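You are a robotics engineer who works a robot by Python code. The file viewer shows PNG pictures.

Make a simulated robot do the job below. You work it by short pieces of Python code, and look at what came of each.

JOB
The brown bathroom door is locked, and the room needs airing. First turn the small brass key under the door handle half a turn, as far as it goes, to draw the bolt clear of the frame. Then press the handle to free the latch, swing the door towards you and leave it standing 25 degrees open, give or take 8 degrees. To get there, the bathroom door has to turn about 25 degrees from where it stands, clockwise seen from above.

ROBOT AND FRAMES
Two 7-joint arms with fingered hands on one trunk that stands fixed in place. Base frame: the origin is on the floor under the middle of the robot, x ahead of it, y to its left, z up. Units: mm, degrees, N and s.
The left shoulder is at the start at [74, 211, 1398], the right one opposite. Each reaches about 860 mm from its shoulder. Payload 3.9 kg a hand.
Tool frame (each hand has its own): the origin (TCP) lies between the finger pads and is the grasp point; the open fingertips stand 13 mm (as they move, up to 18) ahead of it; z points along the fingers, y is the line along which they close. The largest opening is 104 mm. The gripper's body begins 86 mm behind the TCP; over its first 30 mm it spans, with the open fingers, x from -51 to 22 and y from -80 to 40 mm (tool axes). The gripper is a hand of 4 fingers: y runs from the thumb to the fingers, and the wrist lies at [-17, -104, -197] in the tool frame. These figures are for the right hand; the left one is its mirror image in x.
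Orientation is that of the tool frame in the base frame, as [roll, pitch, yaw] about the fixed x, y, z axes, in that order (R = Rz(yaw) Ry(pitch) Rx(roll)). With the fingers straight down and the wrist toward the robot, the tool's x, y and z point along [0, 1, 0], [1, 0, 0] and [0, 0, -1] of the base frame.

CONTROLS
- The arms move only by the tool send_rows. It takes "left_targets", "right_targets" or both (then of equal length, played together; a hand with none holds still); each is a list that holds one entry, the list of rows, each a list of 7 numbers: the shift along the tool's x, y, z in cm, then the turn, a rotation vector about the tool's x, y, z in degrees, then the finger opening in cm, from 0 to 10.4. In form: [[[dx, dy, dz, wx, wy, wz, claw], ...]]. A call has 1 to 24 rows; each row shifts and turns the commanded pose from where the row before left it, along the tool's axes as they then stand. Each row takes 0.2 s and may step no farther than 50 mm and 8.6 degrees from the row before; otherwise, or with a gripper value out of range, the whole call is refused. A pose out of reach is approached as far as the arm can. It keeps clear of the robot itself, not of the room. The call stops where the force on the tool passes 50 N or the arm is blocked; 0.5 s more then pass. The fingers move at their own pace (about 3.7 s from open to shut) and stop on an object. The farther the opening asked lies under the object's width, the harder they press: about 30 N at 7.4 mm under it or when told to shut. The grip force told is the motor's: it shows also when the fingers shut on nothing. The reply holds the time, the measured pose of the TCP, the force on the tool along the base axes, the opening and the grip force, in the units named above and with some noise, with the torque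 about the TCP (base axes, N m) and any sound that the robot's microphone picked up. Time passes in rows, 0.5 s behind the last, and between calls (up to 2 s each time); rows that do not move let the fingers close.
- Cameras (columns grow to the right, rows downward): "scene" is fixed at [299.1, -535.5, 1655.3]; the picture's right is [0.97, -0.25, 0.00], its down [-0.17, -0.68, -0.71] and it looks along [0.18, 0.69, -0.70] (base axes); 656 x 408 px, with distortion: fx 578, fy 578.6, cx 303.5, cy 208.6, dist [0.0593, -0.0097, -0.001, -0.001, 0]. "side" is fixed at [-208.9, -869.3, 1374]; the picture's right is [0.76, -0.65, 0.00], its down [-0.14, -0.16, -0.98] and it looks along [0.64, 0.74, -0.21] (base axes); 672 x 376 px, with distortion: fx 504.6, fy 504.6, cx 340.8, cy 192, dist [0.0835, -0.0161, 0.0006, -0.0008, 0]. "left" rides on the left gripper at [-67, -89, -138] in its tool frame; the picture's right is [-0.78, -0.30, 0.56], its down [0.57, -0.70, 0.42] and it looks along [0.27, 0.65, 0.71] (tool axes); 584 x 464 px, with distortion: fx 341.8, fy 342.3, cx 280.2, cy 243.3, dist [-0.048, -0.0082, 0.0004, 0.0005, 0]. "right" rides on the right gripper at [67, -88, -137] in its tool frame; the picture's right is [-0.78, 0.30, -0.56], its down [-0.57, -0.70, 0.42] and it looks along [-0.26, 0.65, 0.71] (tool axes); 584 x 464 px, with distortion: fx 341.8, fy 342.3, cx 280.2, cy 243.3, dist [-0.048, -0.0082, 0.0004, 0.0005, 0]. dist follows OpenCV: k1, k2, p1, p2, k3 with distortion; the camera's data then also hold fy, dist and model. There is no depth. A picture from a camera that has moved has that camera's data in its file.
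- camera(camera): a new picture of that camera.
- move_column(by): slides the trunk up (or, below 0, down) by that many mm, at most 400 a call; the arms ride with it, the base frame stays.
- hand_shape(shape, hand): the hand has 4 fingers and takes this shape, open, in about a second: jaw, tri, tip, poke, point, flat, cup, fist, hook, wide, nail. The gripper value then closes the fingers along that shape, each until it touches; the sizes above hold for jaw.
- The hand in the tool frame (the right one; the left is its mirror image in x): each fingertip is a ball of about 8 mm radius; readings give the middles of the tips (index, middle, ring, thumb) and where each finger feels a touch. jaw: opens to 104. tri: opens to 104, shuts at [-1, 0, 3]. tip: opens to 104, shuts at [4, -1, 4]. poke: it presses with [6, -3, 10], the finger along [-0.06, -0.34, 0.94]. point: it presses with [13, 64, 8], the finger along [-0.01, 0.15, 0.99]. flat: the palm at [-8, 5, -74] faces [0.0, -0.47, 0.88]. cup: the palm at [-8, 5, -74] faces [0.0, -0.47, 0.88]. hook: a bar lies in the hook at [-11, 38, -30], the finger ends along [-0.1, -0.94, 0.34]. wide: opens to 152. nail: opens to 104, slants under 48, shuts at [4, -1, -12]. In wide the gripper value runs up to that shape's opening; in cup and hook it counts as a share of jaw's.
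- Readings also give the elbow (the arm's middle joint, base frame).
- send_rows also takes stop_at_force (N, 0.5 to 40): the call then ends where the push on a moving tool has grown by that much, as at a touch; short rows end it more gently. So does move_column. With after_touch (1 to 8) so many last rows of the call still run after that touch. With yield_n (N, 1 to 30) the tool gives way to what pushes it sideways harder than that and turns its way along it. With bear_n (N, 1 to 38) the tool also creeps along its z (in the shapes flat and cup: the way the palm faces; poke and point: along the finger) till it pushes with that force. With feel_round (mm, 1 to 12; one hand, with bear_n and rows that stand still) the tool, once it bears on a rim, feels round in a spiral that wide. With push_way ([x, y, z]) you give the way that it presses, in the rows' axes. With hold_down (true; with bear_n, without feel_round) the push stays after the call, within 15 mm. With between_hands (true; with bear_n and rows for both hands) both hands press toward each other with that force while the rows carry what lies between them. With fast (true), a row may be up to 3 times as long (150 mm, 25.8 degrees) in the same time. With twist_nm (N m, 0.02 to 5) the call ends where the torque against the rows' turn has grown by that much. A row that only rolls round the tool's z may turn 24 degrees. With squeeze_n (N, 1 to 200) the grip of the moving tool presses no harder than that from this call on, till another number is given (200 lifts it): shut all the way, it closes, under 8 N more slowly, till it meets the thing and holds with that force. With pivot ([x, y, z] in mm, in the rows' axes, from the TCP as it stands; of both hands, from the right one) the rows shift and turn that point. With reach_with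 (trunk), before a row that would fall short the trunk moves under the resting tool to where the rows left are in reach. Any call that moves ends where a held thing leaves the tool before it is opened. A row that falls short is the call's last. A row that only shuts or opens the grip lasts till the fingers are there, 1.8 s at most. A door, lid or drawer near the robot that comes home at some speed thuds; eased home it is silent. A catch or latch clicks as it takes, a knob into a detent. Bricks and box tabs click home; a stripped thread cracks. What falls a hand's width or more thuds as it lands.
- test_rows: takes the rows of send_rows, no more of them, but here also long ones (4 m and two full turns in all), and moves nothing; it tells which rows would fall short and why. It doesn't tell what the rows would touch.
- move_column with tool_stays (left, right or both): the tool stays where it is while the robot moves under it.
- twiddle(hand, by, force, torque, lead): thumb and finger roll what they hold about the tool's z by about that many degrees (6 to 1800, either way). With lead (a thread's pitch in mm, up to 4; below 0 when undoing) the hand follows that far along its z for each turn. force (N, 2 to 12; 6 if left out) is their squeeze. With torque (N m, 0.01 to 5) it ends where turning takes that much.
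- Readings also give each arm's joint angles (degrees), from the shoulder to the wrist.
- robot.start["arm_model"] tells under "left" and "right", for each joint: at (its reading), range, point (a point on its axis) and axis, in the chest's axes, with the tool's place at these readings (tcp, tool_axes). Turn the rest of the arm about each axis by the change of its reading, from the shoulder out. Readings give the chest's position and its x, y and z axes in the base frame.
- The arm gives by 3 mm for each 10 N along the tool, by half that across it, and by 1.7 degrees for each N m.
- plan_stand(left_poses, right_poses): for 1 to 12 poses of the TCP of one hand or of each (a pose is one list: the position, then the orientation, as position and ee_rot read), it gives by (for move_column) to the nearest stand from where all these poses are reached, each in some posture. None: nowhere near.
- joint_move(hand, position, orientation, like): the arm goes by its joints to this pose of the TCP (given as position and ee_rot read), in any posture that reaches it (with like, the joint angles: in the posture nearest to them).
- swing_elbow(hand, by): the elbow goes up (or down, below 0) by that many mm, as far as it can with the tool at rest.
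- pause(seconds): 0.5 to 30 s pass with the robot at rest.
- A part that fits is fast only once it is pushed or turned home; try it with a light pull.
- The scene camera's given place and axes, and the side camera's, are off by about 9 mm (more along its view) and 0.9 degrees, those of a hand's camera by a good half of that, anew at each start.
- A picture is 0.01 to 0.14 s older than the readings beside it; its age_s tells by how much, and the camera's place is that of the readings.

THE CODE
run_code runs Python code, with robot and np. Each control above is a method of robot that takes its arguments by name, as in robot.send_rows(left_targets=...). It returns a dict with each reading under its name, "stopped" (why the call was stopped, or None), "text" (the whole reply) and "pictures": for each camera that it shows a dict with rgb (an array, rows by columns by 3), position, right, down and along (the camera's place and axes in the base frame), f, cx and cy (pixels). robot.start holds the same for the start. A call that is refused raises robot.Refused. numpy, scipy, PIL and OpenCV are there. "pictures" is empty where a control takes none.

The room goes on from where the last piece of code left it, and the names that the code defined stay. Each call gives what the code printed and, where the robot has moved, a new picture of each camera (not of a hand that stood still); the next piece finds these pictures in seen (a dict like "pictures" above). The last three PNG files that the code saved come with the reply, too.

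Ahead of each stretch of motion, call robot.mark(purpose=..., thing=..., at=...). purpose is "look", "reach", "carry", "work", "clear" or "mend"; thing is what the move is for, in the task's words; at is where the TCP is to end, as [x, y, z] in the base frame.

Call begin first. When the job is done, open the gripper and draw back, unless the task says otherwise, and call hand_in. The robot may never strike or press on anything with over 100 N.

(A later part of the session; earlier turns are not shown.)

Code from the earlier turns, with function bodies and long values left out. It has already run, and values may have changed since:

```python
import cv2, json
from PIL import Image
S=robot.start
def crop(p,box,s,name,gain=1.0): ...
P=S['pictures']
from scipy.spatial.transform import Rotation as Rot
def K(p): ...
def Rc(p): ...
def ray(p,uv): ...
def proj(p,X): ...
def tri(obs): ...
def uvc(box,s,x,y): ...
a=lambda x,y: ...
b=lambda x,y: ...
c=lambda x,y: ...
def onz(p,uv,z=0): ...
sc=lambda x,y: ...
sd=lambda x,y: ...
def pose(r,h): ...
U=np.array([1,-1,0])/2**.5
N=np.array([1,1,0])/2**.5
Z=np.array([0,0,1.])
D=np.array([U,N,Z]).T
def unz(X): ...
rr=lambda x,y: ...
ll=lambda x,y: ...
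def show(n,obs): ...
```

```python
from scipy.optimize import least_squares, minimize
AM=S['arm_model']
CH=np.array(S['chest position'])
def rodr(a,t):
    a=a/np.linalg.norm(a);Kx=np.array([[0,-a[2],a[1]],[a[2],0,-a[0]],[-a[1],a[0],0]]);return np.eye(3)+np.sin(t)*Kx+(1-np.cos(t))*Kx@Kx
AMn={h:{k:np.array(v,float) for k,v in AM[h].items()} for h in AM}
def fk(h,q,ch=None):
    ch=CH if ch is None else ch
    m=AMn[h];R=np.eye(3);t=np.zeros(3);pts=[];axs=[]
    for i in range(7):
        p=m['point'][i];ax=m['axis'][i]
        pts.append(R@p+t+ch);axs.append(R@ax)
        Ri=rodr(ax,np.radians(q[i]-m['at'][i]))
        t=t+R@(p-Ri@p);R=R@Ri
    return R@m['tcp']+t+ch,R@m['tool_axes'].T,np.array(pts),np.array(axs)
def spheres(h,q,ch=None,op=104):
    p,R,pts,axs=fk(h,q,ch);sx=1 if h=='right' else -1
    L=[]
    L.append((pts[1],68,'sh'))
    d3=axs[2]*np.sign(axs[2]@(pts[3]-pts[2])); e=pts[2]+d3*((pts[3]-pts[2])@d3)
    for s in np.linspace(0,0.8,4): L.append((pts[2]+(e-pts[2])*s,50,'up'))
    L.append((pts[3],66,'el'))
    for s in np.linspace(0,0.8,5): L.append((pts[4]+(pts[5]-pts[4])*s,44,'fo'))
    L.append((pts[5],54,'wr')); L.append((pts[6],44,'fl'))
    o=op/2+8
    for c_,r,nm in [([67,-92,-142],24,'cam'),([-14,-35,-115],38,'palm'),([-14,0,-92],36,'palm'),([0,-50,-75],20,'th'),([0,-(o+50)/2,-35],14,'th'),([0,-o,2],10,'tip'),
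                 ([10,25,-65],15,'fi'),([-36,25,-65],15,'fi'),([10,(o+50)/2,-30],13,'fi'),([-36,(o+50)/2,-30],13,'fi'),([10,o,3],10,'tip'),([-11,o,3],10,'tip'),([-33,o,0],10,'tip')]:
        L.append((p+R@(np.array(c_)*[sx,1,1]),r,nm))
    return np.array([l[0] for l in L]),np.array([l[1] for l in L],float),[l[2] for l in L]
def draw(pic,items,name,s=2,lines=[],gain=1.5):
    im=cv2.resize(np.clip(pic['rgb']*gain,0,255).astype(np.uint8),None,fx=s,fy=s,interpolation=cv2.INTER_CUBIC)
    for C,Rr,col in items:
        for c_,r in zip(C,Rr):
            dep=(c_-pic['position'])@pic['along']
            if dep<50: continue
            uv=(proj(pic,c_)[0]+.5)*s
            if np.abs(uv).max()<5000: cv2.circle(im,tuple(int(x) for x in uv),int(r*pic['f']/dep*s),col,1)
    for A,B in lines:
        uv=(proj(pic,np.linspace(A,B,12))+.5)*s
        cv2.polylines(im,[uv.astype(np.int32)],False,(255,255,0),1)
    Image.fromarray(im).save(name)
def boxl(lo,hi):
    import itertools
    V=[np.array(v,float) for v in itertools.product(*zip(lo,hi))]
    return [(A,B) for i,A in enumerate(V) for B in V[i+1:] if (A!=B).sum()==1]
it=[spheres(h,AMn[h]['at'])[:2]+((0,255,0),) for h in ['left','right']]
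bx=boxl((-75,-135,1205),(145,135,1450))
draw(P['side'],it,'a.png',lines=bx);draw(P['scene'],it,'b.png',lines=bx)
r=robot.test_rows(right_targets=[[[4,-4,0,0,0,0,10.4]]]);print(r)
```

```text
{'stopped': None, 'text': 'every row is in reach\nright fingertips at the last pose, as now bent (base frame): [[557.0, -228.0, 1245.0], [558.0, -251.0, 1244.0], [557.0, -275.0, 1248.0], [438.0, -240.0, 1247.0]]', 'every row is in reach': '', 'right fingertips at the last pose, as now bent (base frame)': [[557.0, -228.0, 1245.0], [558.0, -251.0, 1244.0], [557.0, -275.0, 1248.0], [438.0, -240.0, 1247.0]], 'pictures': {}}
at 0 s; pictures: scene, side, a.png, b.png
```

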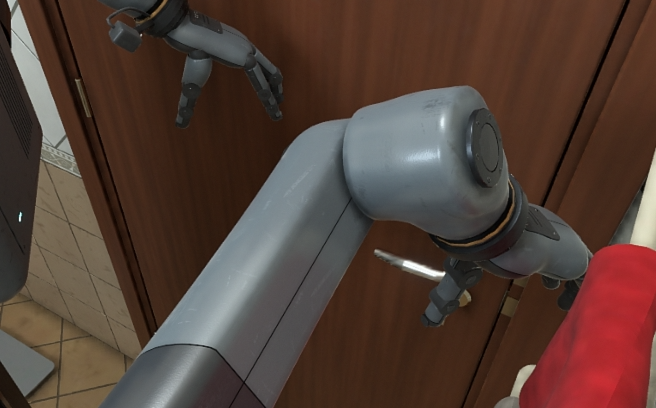

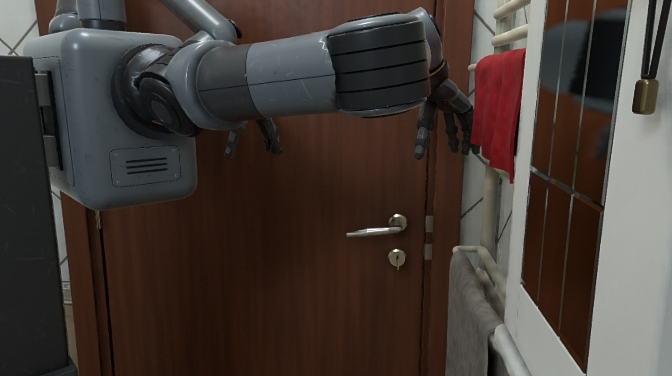

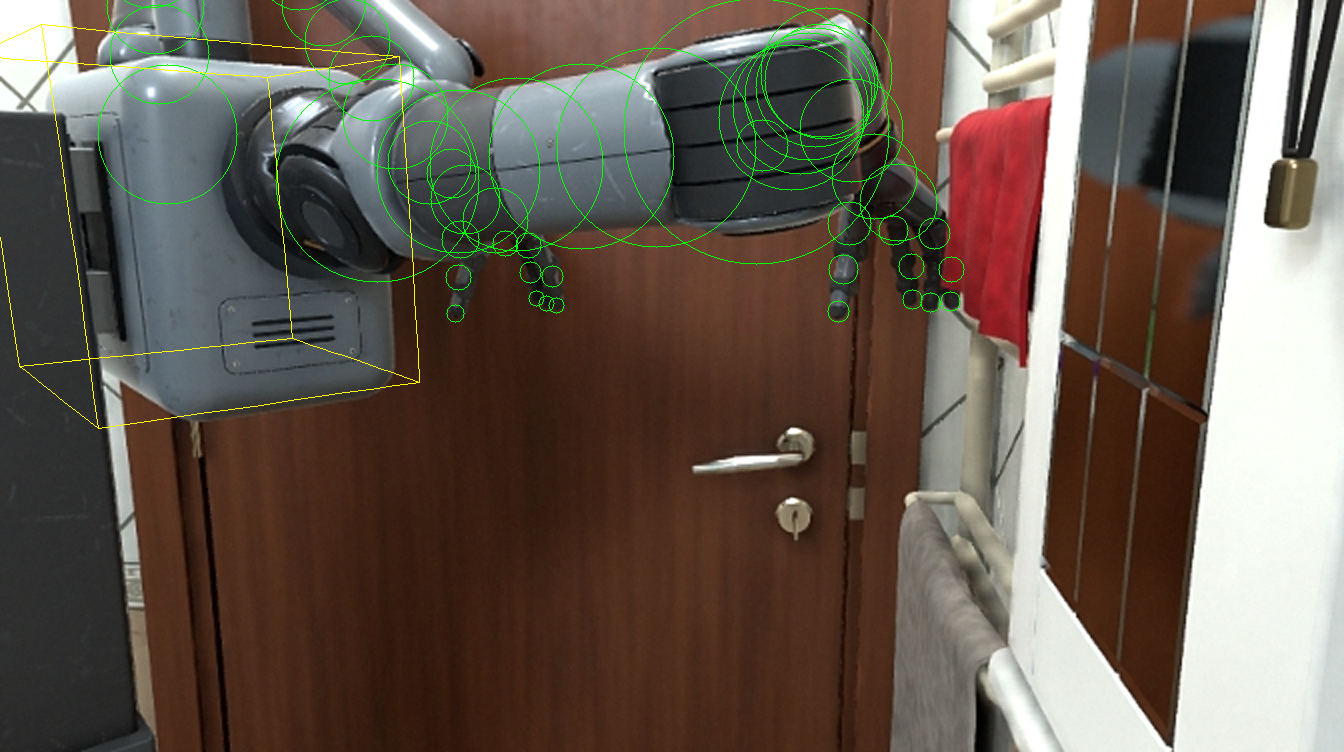

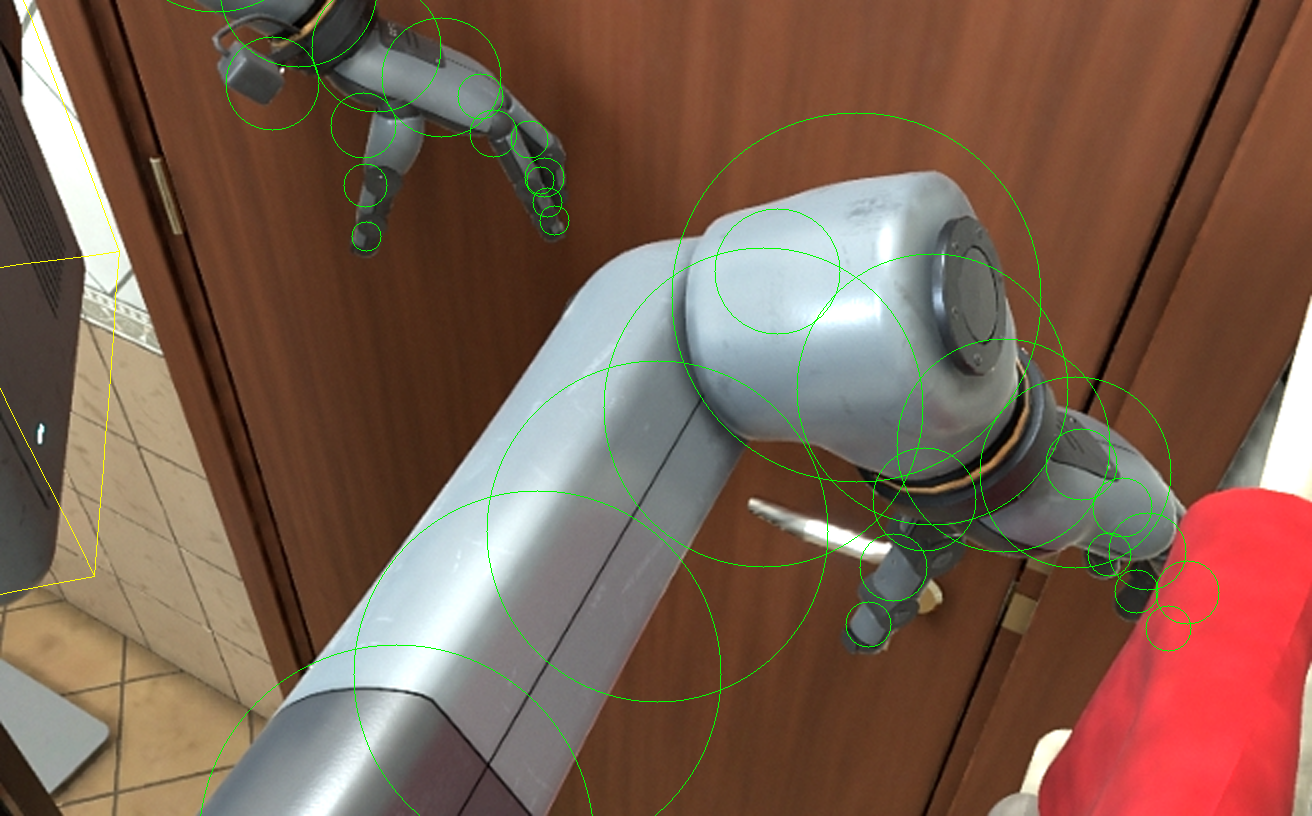

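```python
HINGE=np.array([-213,410,0.])   # in u,n,z
def sdbox(X,lo,hi):
    lo=np.array(lo,float);hi=np.array(hi,float);d=np.maximum(lo-X,X-hi)
    return np.linalg.norm(np.maximum(d,0),axis=-1)+np.minimum(d.max(-1),0)
def sdseg(X,A,B):
    A=np.array(A,float);B=np.array(B,float);s=np.clip((X-A)@(B-A)/((B-A)@(B-A)),0,1);return np.linalg.norm(X-A-s[:,None]*(B-A),axis=-1)
def clear(h,q,ch=None,door=0,op=104,full=False):
    ch=CH if ch is None else ch
    C,Rr,nm=spheres(h,q,ch,op);X=C@D;nm=np.array(nm)
    Xd=(X-HINGE)@rodr(Z,np.radians(-door))+HINGE
    o={}
    o['door']=sdbox(Xd,(-213,419,0),(585,900,2050))-Rr
    o['wall']=np.minimum(sdbox(X,(-2000,398,0),(-205,900,2500)),sdbox(X,(595,400,0),(900,900,2500)))-Rr
    o['grey']=np.minimum(sdbox(X,(616,-200,350),(800,250,1042)),sdbox(X,(625,-200,1012),(800,308,1036)))-Rr
    o['red']=sdbox(X,(608,-220,1240),(800,120,1415))-Rr
    o['rad']=sdbox(X,(668,-300,400),(800,315,1900))-Rr
    o['cab']=sdbox(X,(580,-1200,0),(900,-270,2200))-Rr
    o['handle']=np.minimum(sdseg(Xd,(515,370,1043),(394,369,1027)),sdseg(Xd,(515,370,1043),(515,419,1045)))-10-Rr
    m=(nm!='sh')&(nm!='up')
    o['chest']=np.where(m,sdbox(C-ch,(-20,-135,-155),(135,135,100))-Rr,999)
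    o['col']=np.where(nm!='sh',sdbox(C,(-260,-110,0),(-30,110,1430))-Rr,999)
    if full: return o,nm
    return {k:(int(v.min()),str(nm[v.argmin()])) for k,v in o.items()}
def jac(h,q,ch=None):
    p,R,pts,axs=fk(h,q,ch);return p,R,np.vstack([np.cross(axs,p-pts).T,axs.T*200])
def ik(h,p,R,q0,ch=None,it=60):
    q=np.array(q0,float);lo,hi=AMn[h]['range'].T
    for _ in range(it):
        p1,R1,J=jac(h,q,ch);e=np.r_[p-p1,200*Rot.from_matrix(R@R1.T).as_rotvec()]
        if np.linalg.norm(e)<0.05: break
        dq=np.degrees(J.T@np.linalg.solve(J@J.T+25*np.eye(6),e));dq*=min(1,15/np.abs(dq).max())
        q=np.clip(q+dq,lo,hi)
    return q,np.linalg.norm(e)
KEY=D@np.array([517,372,957.])
def keyR(phi,t=22):
    t=np.radians(t);R0=np.array([Z,np.cos(t)*U+np.sin(t)*N,-np.sin(t)*U+np.cos(t)*N]).T
    return rodr(-N,np.radians(phi))@R0
def interp(p0,R0,p1,R1,n):
    w=Rot.from_matrix(R1@R0.T).as_rotvec()
    return [(p0+(p1-p0)*s,Rot.from_rotvec(w*s).as_matrix()@R0) for s in np.linspace(0,1,n+1)[1:]]
def low(cl,th=60): return {k:v for k,v in cl.items() if v[0]<th}
print('start',low(clear('left',AMn['left']['at'])),low(clear('right',AMn['right']['at'])))
p0,R0=pose(S,'right')
for dz in [0,-100,-200,-300]:
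    ch=CH+[0,0,dz];q=AMn['right']['at'].copy()
    path=interp(p0,R0,KEY-60*N,keyR(0),20)
    for i,(p,R) in enumerate(path): q,e=ik('right',p,R,q,CH+[0,0,dz*(i+1)/20])
    print('dz',dz)
    for phi in range(0,201,10):
        q,e=ik('right',KEY,keyR(phi),q,ch)
        if phi%50==0: print(phi,q,round(e,1),unz(fk('right',q,ch)[2][3]),low(clear('right',q,ch,op=3)))
```

```text
start {'door': (13, 'el'), 'wall': (25, 'el')} {'red': (14, 'palm'), 'rad': (12, 'fi'), 'cab': (52, 'el')}
dz 0
0 [ 15.1  31.  -47.2  74.6  47.7  25.   78.9] 0.0 [ 367.  -126.3 1115.5] {'door': (30, 'tip'), 'wall': (46, 'fi'), 'grey': (38, 'palm'), 'handle': (56, 'tip')}
50 [ 17.6  28.2 -47.6  63.7  30.4  41.9  47.3] 0.0 [ 365.9 -106.5 1113.7] {'door': (30, 'tip'), 'wall': (38, 'fi'), 'grey': (39, 'palm'), 'handle': (32, 'fi')}
100 [ 19.8  28.2 -47.6  57.7  14.   52.1  12.9] 0.0 [ 372.7  -97.9 1118.1] {'door': (30, 'tip'), 'wall': (43, 'tip'), 'grey': (24, 'wr'), 'handle': (26, 'fi')}
150 [ 19.4  30.4 -46.2  59.3  -3.1  51.1 -23.3] 0.0 [ 379.  -107.3 1122.3] {'door': (30, 'tip'), 'grey': (16, 'wr'), 'handle': (13, 'fi')}
200 [ 16.4  31.7 -42.7  64.3 -20.6  41.1 -59.6] 0.0 [ 375.  -123.3 1120.5] {'door': (30, 'tip'), 'grey': (21, 'cam'), 'handle': (35, 'tip')}
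dz -100
0 [  6.1  29.8 -30.3  95.9  42.    4.3  76.8] 0.0 [ 340.2 -158.3 1005.2] {'door': (30, 'tip'), 'wall': (46, 'fi'), 'grey': (38, 'palm'), 'handle': (56, 'tip')}
50 [ 10.1  32.5 -35.3  87.   22.7  24.1  51.3] 0.0 [ 360.3 -150.7 1014.9] {'door': (30, 'tip'), 'wall': (38, 'fi'), 'grey': (39, 'palm'), 'handle': (32, 'fi')}
100 [ 13.1  34.2 -36.3  80.9   3.7  36.6  22.5] 0.0 [ 374.6 -144.5 1023. ] {'door': (30, 'tip'), 'wall': (43, 'tip'), 'grey': (24, 'wr'), 'handle': (26, 'fi')}
150 [ 14.3  36.6 -35.8  79.8 -15.5  39.9  -8.2] 0.0 [ 385.2 -147.8 1031.2] {'door': (30, 'tip'), 'grey': (16, 'wr'), 'handle': (13, 'fi')}
200 [ 13.4  38.4 -34.6  82.2 -35.4  34.6 -39.3] 0.0 [ 388.  -157.  1035.4] {'door': (30, 'tip'), 'grey': (21, 'cam'), 'handle': (35, 'tip')}
dz -200
0 [  4.5  26.7 -21.2 109.5  31.4 -12.2  85.8] 0.0 [ 328.6 -155.5  899.1] {'door': (30, 'tip'), 'wall': (46, 'fi'), 'grey': (38, 'palm'), 'handle': (56, 'tip')}
50 [  8.6  34.5 -27.5 101.8  14.5  10.1  61.3] 0.0 [ 364.2 -163.9  920.2] {'door': (30, 'tip'), 'wall': (38, 'fi'), 'grey': (39, 'palm'), 'handle': (32, 'fi')}
100 [ 12.3  38.6 -29.5  95.3  -4.6  25.2  35.7] 0.0 [ 387.1 -162.2  936. ] {'door': (30, 'tip'), 'wall': (43, 'tip'), 'grey': (24, 'wr'), 'handle': (26, 'fi')}
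150 [ 14.8  42.3 -29.8  93.  -24.2  32.2   8.3] 0.0 [ 404.2 -164.4  951.1] {'door': (30, 'tip'), 'grey': (16, 'wr'), 'handle': (13, 'fi')}
200 [ 15.8  46.1 -30.   94.3 -44.8  30.8 -19.3] 0.0 [ 415.8 -172.2  965. ] {'door': (30, 'tip'), 'grey': (21, 'cam'), 'handle': (35, 'tip')}
dz -300
0 [  9.8  30.  -18.  118.5  24.5 -24.4  99.6] 0.0 [ 359.  -146.1  813.3] {'door': (30, 'tip'), 'wall': (46, 'fi'), 'grey': (38, 'palm'), 'handle': (56, 'tip')}
50 [ 12.8  39.6 -23.6 111.4   8.5  -1.5  74.9] 0.0 [ 393.4 -164.1  841.6] {'door': (30, 'tip'), 'wall': (38, 'fi'), 'grey': (39, 'palm'), 'handle': (32, 'fi')}
100 [ 16.8  45.2 -25.9 104.5 -10.1  16.   50.8] 0.0 [ 417.9 -166.6  865.2] {'door': (30, 'tip'), 'wall': (43, 'tip'), 'grey': (24, 'wr'), 'handle': (26, 'fi')}
150 [ 20.2  49.9 -26.5 101.2 -29.3  26.5  25.1] 0.0 [ 436.7 -168.7  887.7] {'door': (30, 'tip'), 'grey': (16, 'wr'), 'handle': (13, 'fi')}
200 [ 22.8  55.  -27.4 101.7 -49.7  28.9  -0.5] 0.0 [ 451.1 -175.7  911.4] {'door': (30, 'tip'), 'grey': (21, 'cam'), 'handle': (35, 'tip')}
at 0 s; pictures: none, as the robot has not moved
```

```python
PIV=D@np.array([515,370,1045.]); HB=D@HINGE
def hR(beta):
    b_=np.radians(beta);return np.array([-U,np.sin(b_)*N+np.cos(b_)*Z,np.cos(b_)*N-np.sin(b_)*Z]).T
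def hpose(p,R,press,door):
    A=rodr(-N,np.radians(press));p=PIV+A@(p-PIV);R=A@R
    B=rodr(Z,np.radians(-door));return HB+B@(p-HB),B@R
G=D@np.array([440,370,1037.])
for beta in [30,45,60]:
  for dz in [0,100]:
    q=np.array([16.4,31.7,-42.7,64.3,-20.6,41.1,-59.6]);ch=CH+[0,0,dz]
    for i,(p,R) in enumerate(interp(KEY,keyR(190),G,hR(beta),10)): q,e=ik('right',p,R,q,CH+[0,0,dz*(i+1)/10])
    print('beta',beta,'dz',dz)
    for pr,do in [(0,0),(20,0),(40,0),(40,4),(20,8),(0,12),(0,16),(0,20),(0,23),(0,26)]:
        p,R=hpose(G,hR(beta),pr,do);q,e=ik('right',p,R,q,ch)
        if (pr,do) in [(0,0),(40,0),(0,12),(0,26)]: print(pr,do,q,round(e,1),fk('right',q,ch)[2][3],low(clear('right',q,ch,door=do,op=18)))
print(low(clear('left',AMn['left']['at'],door=25)))
```

```text
beta 30 dz 0
0 0 [  5.9  35.9 -40.8  98.3  15.3  18.5  15.6] 0.0 [ 124.3 -375.7 1117.4] {'door': (27, 'tip'), 'handle': (-6, 'tip')}
40 0 [  7.5  32.7 -41.5  86.   -0.6  27.8 -10.4] 0.0 [ 132.9 -361.  1110.7] {'door': (27, 'tip'), 'handle': (-8, 'fi')}
0 12 [-25.5  35.7 -28.  119.   12.   18.3   5.5] 0.0 [ -34.4 -375.2 1133.4] {'door': (27, 'tip'), 'handle': (-6, 'tip')}
0 26 [-60.7  31.5 -23.  130.3   7.5  34.4  -4.1] 0.0 [-180.7 -325.5 1232. ] {'door': (27, 'tip'), 'handle': (-6, 'tip')}
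beta 30 dz 100
0 0 [  9.5  28.9 -46.8  76.7  15.3  33.7  12.9] 0.0 [ 141.6 -341.6 1202.9] {'door': (27, 'tip'), 'handle': (-6, 'tip')}
40 0 [ 12.5  23.3 -46.1  60.6   3.   43.2 -17.6] 0.0 [ 157.9 -314.3 1196.5] {'door': (27, 'tip'), 'handle': (-8, 'fi')}
0 12 [-18.9  32.6 -34.8  98.7  14.6  32.3   1.6] 0.0 [  -4.5 -362.2 1214.7] {'door': (27, 'tip'), 'handle': (-6, 'tip')}
0 26 [-48.4  30.5 -28.7 109.8  13.2  44.4  -8.4] 0.0 [-140.3 -332.9 1282.3] {'door': (27, 'tip'), 'handle': (-6, 'tip')}
beta 45 dz 0
0 0 [ 10.2  42.6 -42.9 106.6  15.6  -1.7  22.1] 0.0 [ 143.7 -401.4 1140.8] {'door': (24, 'tip'), 'handle': (-6, 'tip')}
40 0 [  3.2  29.7 -38.   96.1  -9.6   4.4  -5.7] 0.0 [ 111.2 -349.7 1100.7] {'door': (24, 'tip'), 'handle': (-10, 'fi')}
0 12 [-24.7  39.  -26.6 126.8   4.9  -3.4  16.1] 0.0 [ -27.9 -390.1 1141.3] {'door': (24, 'tip'), 'handle': (-6, 'tip')}
0 26 [-65.3  28.6 -20.3 139.2  -4.5  13.4   6.9] 0.0 [-195.7 -307.4 1246.6] {'door': (24, 'tip'), 'handle': (-6, 'tip')}
beta 45 dz 100
0 0 [ 10.3  35.  -47.5  88.7  14.8  11.3  17. ] 0.0 [ 144.7 -368.4 1218. ] {'door': (24, 'tip'), 'handle': (-6, 'tip')}
40 0 [  4.3  20.7 -38.3  75.9  -4.3  18.1 -17.4] 0.0 [ 117.4 -307.2 1184.8] {'door': (24, 'tip'), 'handle': (-10, 'fi')}
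0 12 [-21.5  33.8 -31.5 109.2   8.6   9.3   7.9] 0.0 [ -16.5 -367.7 1221.7] {'door': (24, 'tip'), 'handle': (-6, 'tip')}
0 26 [-55.1  26.6 -23.7 120.6   3.8  22.   -1.4] 0.0 [-166.  -309.7 1299.7] {'door': (24, 'tip'), 'handle': (-6, 'tip')}
beta 60 dz 0
0 0 [ 21.1  50.2 -49.6 111.8  22.8 -19.6  27.2] 0.0 [ 187.8 -423.2 1181.1] {'door': (21, 'fi'), 'handle': (-5, 'tip')}
40 0 [  7.1  31.6 -43.1 100.8 -22.9 -18.3  11.3] 0.0 [ 130.4 -355.6 1107.2] {'door': (22, 'fi'), 'handle': (-12, 'fi')}
0 12 [-16.   50.4 -30.5 132.2   3.1 -23.4  30.4] 0.0 [  20.9 -435.3 1166.7] {'door': (21, 'fi'), 'handle': (-5, 'tip')}
0 26 [-63.   35.9 -19.5 144.  -24.2  -7.4  32.4] 7.7 [-181.7 -344.1 1250.8] {'door': (24, 'fi'), 'handle': (-7, 'tip')}
beta 60 dz 100
0 0 [ 17.2  41.  -52.4  96.3  19.1  -8.8  21.3] 0.0 [ 175.1 -389.6 1243.4] {'door': (21, 'fi'), 'handle': (-5, 'tip')}
40 0 [  0.7  14.2 -33.8  81.8 -23.4  -2.6  -5.9] 0.0 [  99.2 -278.1 1175.3] {'door': (22, 'fi'), 'handle': (-12, 'fi')}
0 12 [-17.4  39.5 -33.7 115.9   1.9 -12.   20.8] 0.0 [   6.4 -392.4 1231.4] {'door': (21, 'fi'), 'handle': (-5, 'tip')}
0 26 [-56.   26.6 -22.7 127.9 -12.    0.4  14.6] 0.0 [-169.1 -308.9 1303.5] {'door': (21, 'fi'), 'handle': (-5, 'tip')}
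{'door': (-156, 'tip'), 'wall': (25, 'el')}
at 0 s; pictures: none, as the robot has not moved
```

```python
qL0=AMn['left']['at'].copy()
CR=[spheres('right',q_)[:2] for q_ in [AMn['right']['at'],[15,31,-47,74,47,25,79]]]
def consL(q,door=27,m=45):
    o,nm=clear('left',q,door=door,full=True);C,Rr,_=spheres('left',q)
    k=(nm!='sh')
    c1=o['door'][k][1:]-m
    c2=o['chest'][k]-40;c3=o['col'][k][1:]-40;c4=o['wall'][k]-40
    Cr,Rq=CR[1];c5=(np.linalg.norm(C[:,None]-Cr[None],axis=2)-Rr[:,None]-Rq[None]).min(1)-70
    c6=(np.linalg.norm(C[11:,None]-C[None,:5],axis=2)-Rr[11:,None]-Rr[None,:5]).min(1)-40
    return np.r_[c1,np.minimum(c2,300),c3,c4,c5,c6]
lo,hi=AMn['left']['range'].T
res=[]
for q0 in [[165,5,-90,110,-89,42,-85],[165,0,-110,120,-89,0,-85],[168,10,-100,90,-89,42,-85],[168,-10,-130,140,-89,0,-85]]:
    r=minimize(lambda q:(((q-qL0)*[1,1,1,1,.7,.7,.7])**2).sum()/1000,q0,method='SLSQP',bounds=list(zip(lo+3,hi-3)),constraints={'type':'ineq','fun':lambda q:consL(q)/50},options={'maxiter':80})
    p,R,pts,_=fk('left',r.x);print(r.success,round(r.fun,2),r.x,'tcp',p,'el',pts[3],'wr',pts[5],consL(r.x).min());res.append(r.x)
for s in np.linspace(0,1,6):
    q=qL0+(res[0]-qL0)*s;print(fk('left',q)[0],low(clear('left',q),80))
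```

```text
True 6.96 [ 167.    13.6 -105.8   90.   -84.    16.7  -77.8] tcp [ 301.9 -375.3 1363.3] el [ 147.8   84.4 1649.4] wr [ 220.4 -207.4 1485.6] -1.3060486026006402e-08
False 7.23 [ 162.3   -4.8 -121.6  117.   -61.    -5.9  -86.5] tcp [ 212.6 -148.3 1050.2] el [ 170.7   13.9 1589.4] wr [ 212.7  -72.3 1260. ] -37.16081716535565
True 6.96 [ 167.    13.6 -105.8   90.   -84.    16.7  -77.8] tcp [ 301.9 -375.3 1363.3] el [ 147.8   84.4 1649.4] wr [ 220.4 -207.4 1485.6] 5.211404641158879e-10
False 7.6 [ 161.1   -7.3 -121.4  116.   -63.9   -6.1  -78.9] tcp [ 204.8 -143.6 1035.6] el [ 173.7    5.4 1578.6] wr [ 210.9  -70.3 1246.2] -35.81366940601805
[ 359.5   92.3 1222.6] {'door': (13, 'el'), 'wall': (25, 'el'), 'chest': (65, 'wr')}
[ 412.9   23.7 1270.3] {'door': (36, 'fi'), 'wall': (75, 'el')}
[ 434.7  -67.8 1313.1] {'door': (79, 'el')}
[ 421.8 -172.8 1343.8] {}
[ 375.7 -279.1 1359.9] {'red': (78, 'tip'), 'chest': (73, 'wr')}
[ 301.9 -375.3 1363.3] {'red': (62, 'tip'), 'chest': (57, 'fo')}
at 0 s; pictures: none, as the robot has not moved
```

```python
def mkrows(p,R,path,ops):
    rows=[]
    ops=np.broadcast_to(ops,len(path))
    for (p1,R1),o in zip(path,ops):
        rows.append([float(x) for x in np.r_[R.T@(p1-p)/10,np.degrees(Rot.from_matrix(R.T@R1).as_rotvec()),o/10]]);p,R=p1,R1
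    return rows
def ease(n,ramp=0.25):
    t=(np.arange(n)+.5)/n;v=np.minimum(1,np.minimum(t,1-t)/ramp);return np.cumsum(v)/v.sum()
def bez(pts,s):
    pts=[np.array(x,float) for x in pts]
    while len(pts)>1: pts=[A+(B-A)*s for A,B in zip(pts,pts[1:])]
    return pts[0]
def slerp(R0,R1,s): return Rot.from_rotvec(Rot.from_matrix(R1@R0.T).as_rotvec()*s).as_matrix()@R0
def brief(r,h='right'):
    print('stopped:',r['stopped'],'t',r.get('t'))
    for k,v in r.items():
        if k.startswith(h) or (not k.startswith(('left_','right_')) and k not in('text','pictures','stopped','t','chest axes')): print(' ',k,v)
    print('  unz',unz(r[h+'_position']),'F unz',unz(r[h+'_contact_force']),'T unz',np.round(unz(r[h+'_torque']),2).tolist())
p0,R0=pose(S,'right')
PRE=D@np.array([517,322,959.])
print(np.degrees(Rot.from_matrix(keyR(0)@R0.T).magnitude()))
ss=ease(20,.2)
path=[(bez([p0,D@[500,205,1190],D@[505,235,965],PRE],s),slerp(R0,keyR(0),s)) for s in ss]
ops=104+(40-104)*np.minimum(1,np.arange(1,21)/15)
q=AMn['right']['at'].copy()
for (p,R),o in zip(path,ops):
    q,e=ik('right',p,R,q);print(unz(p),q,low(clear('right',q,op=o),50))
rows=mkrows(p0,R0,path,ops);A=np.array(rows);print(np.linalg.norm(A[:,:3],axis=1).max(),np.linalg.norm(A[:,3:6],axis=1).max())
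turn=[(KEY,keyR(f)) for f in (0,65,130,195)]
print(robot.test_rows(right_targets=[rows+mkrows(PRE,keyR(0),turn,40)])['text'])
```

```text
92.18187030178812
[ 575.8  182.4 1247.1] [ 32.7  92.9 -23.  131.7  70.  -69.1  55.2] {'red': (15, 'palm'), 'rad': (15, 'fi')}
[ 570.5  184.1 1242.5] [ 30.3  94.  -21.8 132.6  70.1 -66.3  57.1] {'red': (17, 'palm'), 'rad': (20, 'fi')}
[ 562.4  186.9 1233.8] [ 26.   95.8 -20.  134.   69.7 -61.4  60.4] {'red': (20, 'palm'), 'rad': (28, 'fi')}
[ 552.2  191.  1219.5] [ 19.7  98.1 -17.9 135.7  67.9 -54.1  65.3] {'red': (22, 'palm'), 'rad': (38, 'fi')}
[ 542.1  195.9 1200.6] [ 12.5  99.3 -16.5 136.8  63.5 -45.9  71.5] {'red': (24, 'palm'), 'rad': (47, 'fi')}
[ 533.7  201.3 1179.4] [  6.3  97.8 -16.5 137.   56.3 -39.4  77.6] {'red': (26, 'palm')}
[ 526.7  207.1 1156.6] [  1.6  92.8 -17.7 136.1  48.  -35.   82.3] {'red': (29, 'palm')}
[ 521.2  213.4 1132.8] [ -1.8  85.7 -19.6 134.2  40.3 -31.7  84.9] {'red': (40, 'palm')}
[ 516.8  220.4 1108.4] [ -4.2  78.  -21.7 131.2  34.3 -28.1  85.9] {}
[ 513.7  228.  1084.1] [ -6.   70.4 -23.6 127.3  29.9 -23.8  85.8] {'grey': (44, 'fi')}
[ 511.6  236.3 1060.3] [ -7.   63.4 -25.5 122.7  27.4 -18.8  85. ] {'grey': (31, 'fi')}
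[ 510.4  245.5 1037.8] [ -7.2  57.2 -27.2 117.5  26.5 -13.2  83.9] {'grey': (32, 'fi')}
[ 510.1  255.6 1017. ] [ -6.5  52.  -29.2 111.8  27.1  -7.1  82.8] {'grey': (29, 'palm')}
[510.5 266.7 998.5] [ -5.   47.7 -31.4 105.8  28.7  -0.6  82. ] {'grey': (29, 'palm')}
[511.5 278.7 982.9] [ -2.7  44.1 -34.   99.6  30.9   6.   81.8] {'grey': (28, 'palm')}
[513.  291.9 970.8] [  0.2  41.  -36.9  93.2  33.4  12.7  82.4] {'grey': (28, 'palm')}
[514.6 304.5 963.4] [  3.   38.2 -39.4  87.6  35.3  18.4  83.6] {'grey': (28, 'palm')}
[515.9 314.  960.2] [  5.1  36.1 -41.   83.6  36.6  22.3  84.8] {'grey': (28, 'palm')}
[516.7 320.  959.2] [  6.3  34.8 -41.8  81.3  37.3  24.5  85.6] {'grey': (28, 'palm')}
[517. 322. 959.] [  6.7  34.4 -42.1  80.6  37.5  25.2  85.9] {'grey': (28, 'palm')}
2.571262542416672 5.7613668938617675
every row is in reach
right fingertips at the last pose, as now bent (base frame): [[612.0, -51.0, 931.0], [609.0, -46.0, 953.0], [601.0, -44.0, 976.0], [652.0, -157.0, 971.0]]
at 0 s; pictures: scene, side
```

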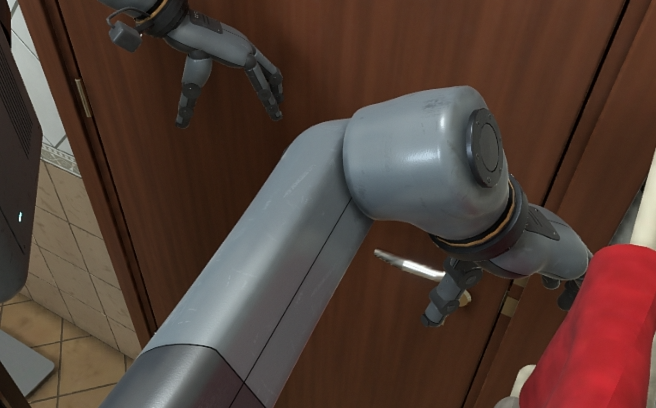

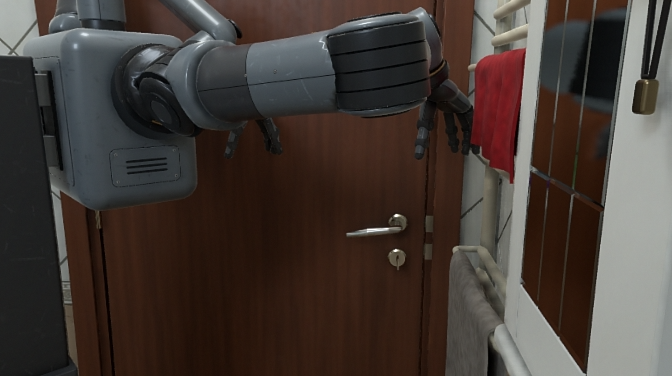

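```python
robot.mark(purpose='reach',thing='small brass key',at=[float(x) for x in PRE])
r=robot.send_rows(right_targets=[rows]);brief(r);cmd=path[-1];r_pre=r
print(low(clear('right',r['right_joint angles'],np.array(r['chest position']),op=40)))
```

```text
stopped: None t 4.4
  right_position [593.0, -138.0, 957.4]
  right_ee_rot [129.3, -89.7, 117.8]
  right_contact_force [-0.2, 0.6, -0.3]
  right_torque [0.04, 0.01, 0.0]
  right_grip_width 40.4
  right_finger_force 0.0
  right_shape jaw
  right_fingertips [[8.6, 27.1, 4.2], [-10.4, 27.7, 3.7], [-32.2, 28.0, 0.6], [0.0, -29.7, 3.1]]
  right_joint angles [7.9, 35.8, -43.9, 80.8, 41.2, 25.8, 83.6]
  right_elbow [134.4, -373.6, 1117.9]
  right joints allow a turn about the tool's z of [160.0, -50.0]
  trunk travel left (down, up) [-812.0, 128.0]
  chest position [1.0, -0.1, 1359.2]
  unz [516.9 321.7 957.4] F unz [-0.6  0.3 -0.3] T unz [0.02, 0.04, 0.0]
{'grey': (26, 'palm')}
at 4 s; pictures: scene, right, side
```

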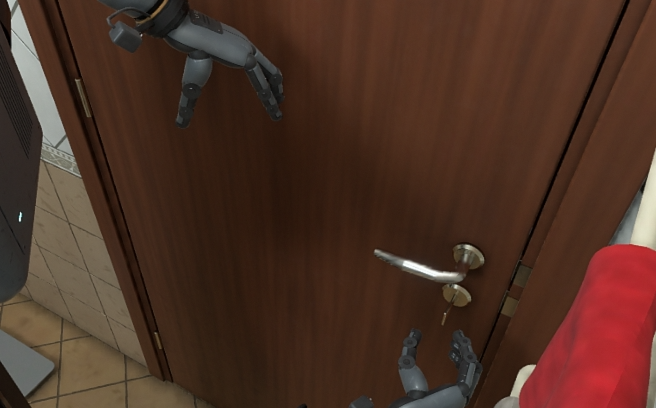

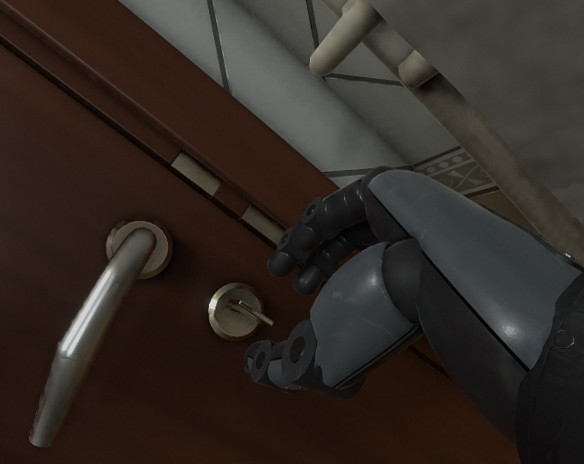

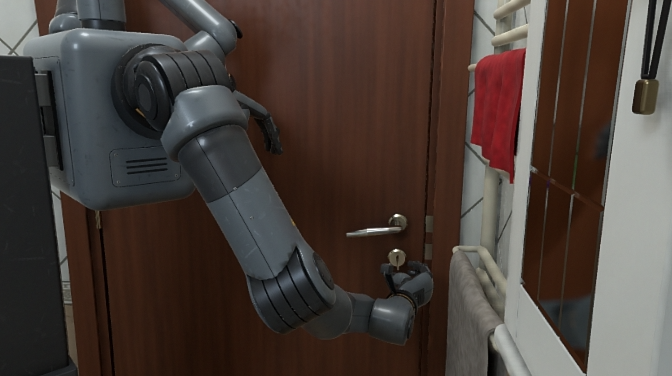

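```python
P1=dict(seen)
P1['left']=robot.camera(camera='left')['pictures']['left']
for k,p in P1.items(): print(k,p['position'],p['right'].tolist(),p['along'].tolist())
crop(P1['right'],(190,240,330,400),7,'a.png',2)
crop(P1['scene'],(365,230,535,390),6,'b.png',1.6)
crop(P1['left'],(360,70,520,210),7,'c.png',1.4)
```

```text
scene [ 299.1 -535.5 1655.3] [0.9693, -0.2457, 0.0] [0.1755, 0.6923, -0.7]
right [ 460.9 -228.4 1025.4] [0.0597, -0.6331, -0.7718] [0.8752, 0.4051, -0.2646]
left [ 269.9   23.8 1359.3] [-0.2964, -0.7763, -0.5564] [0.6472, 0.2652, -0.7147]
side [-208.9 -869.3 1374. ] [0.7597, -0.6503, 0.0] [0.6354, 0.7423, -0.2126]
at 4 s; pictures: a.png, b.png, c.png
```

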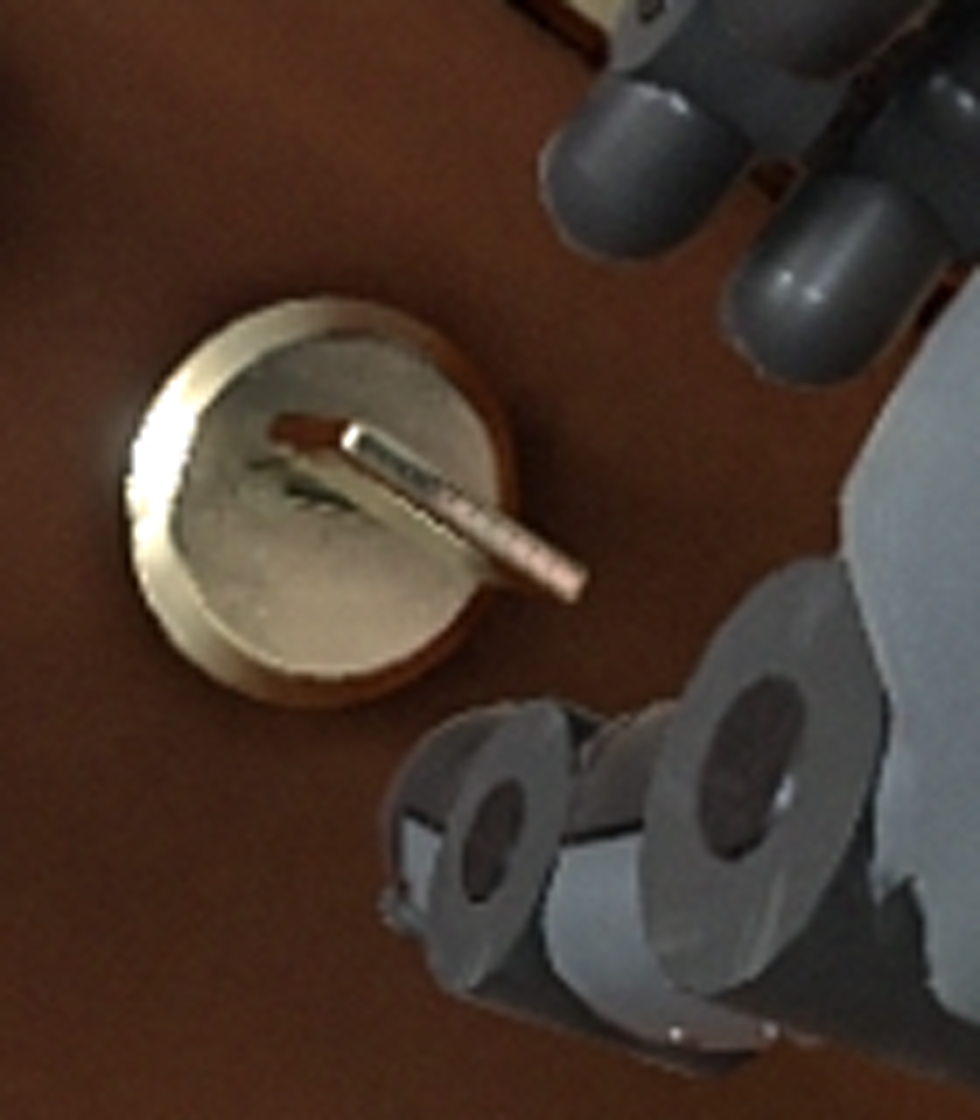

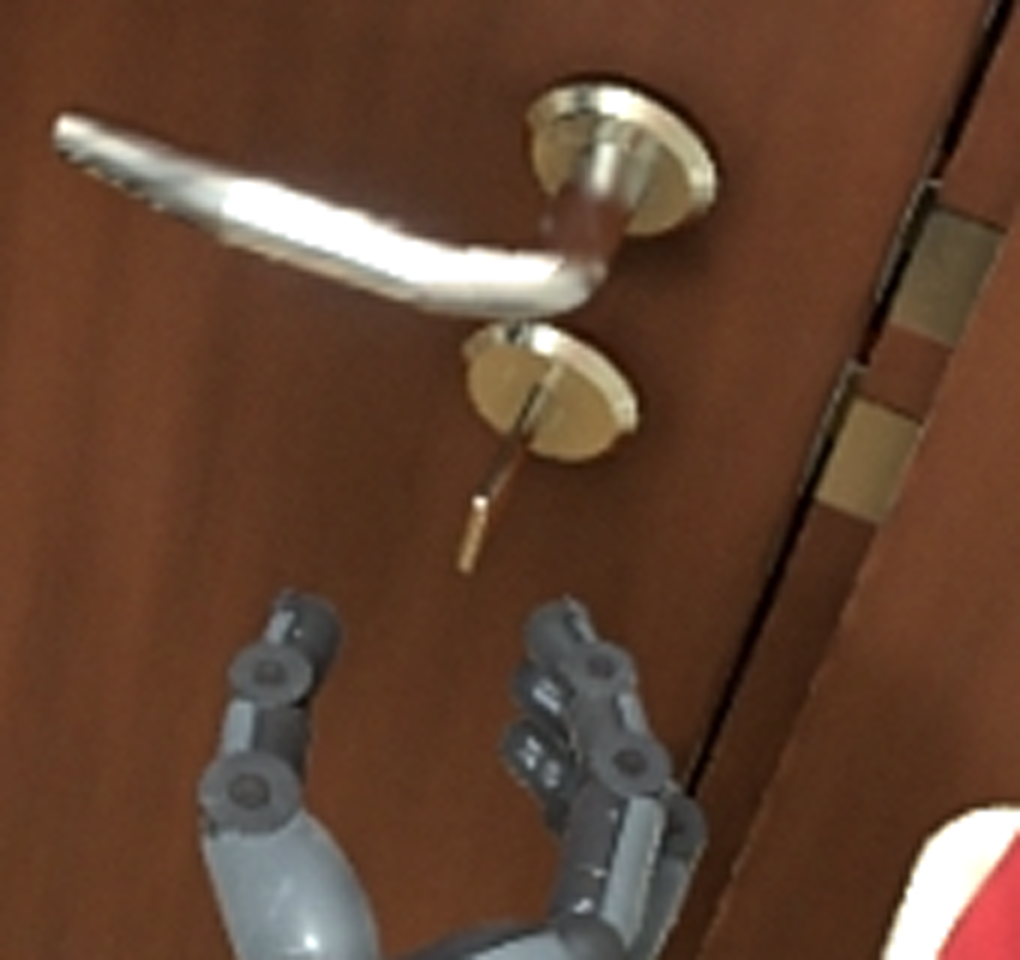

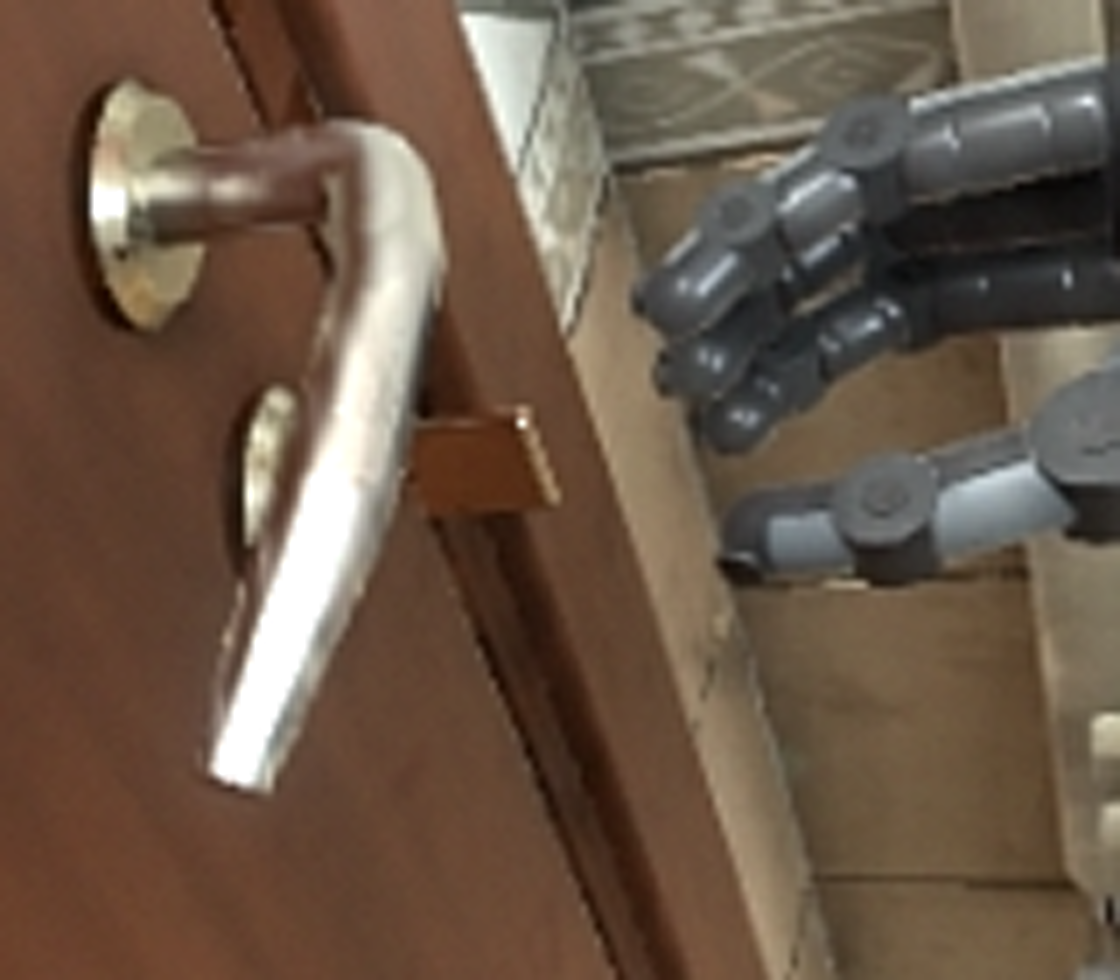

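```python
crop(P1['side'],(335,200,455,300),8,'d.png',1.6)
crop(P1['right'],(10,130,310,460),3,'e.png',2)
```

```text
at 4 s; pictures: d.png, e.png
```

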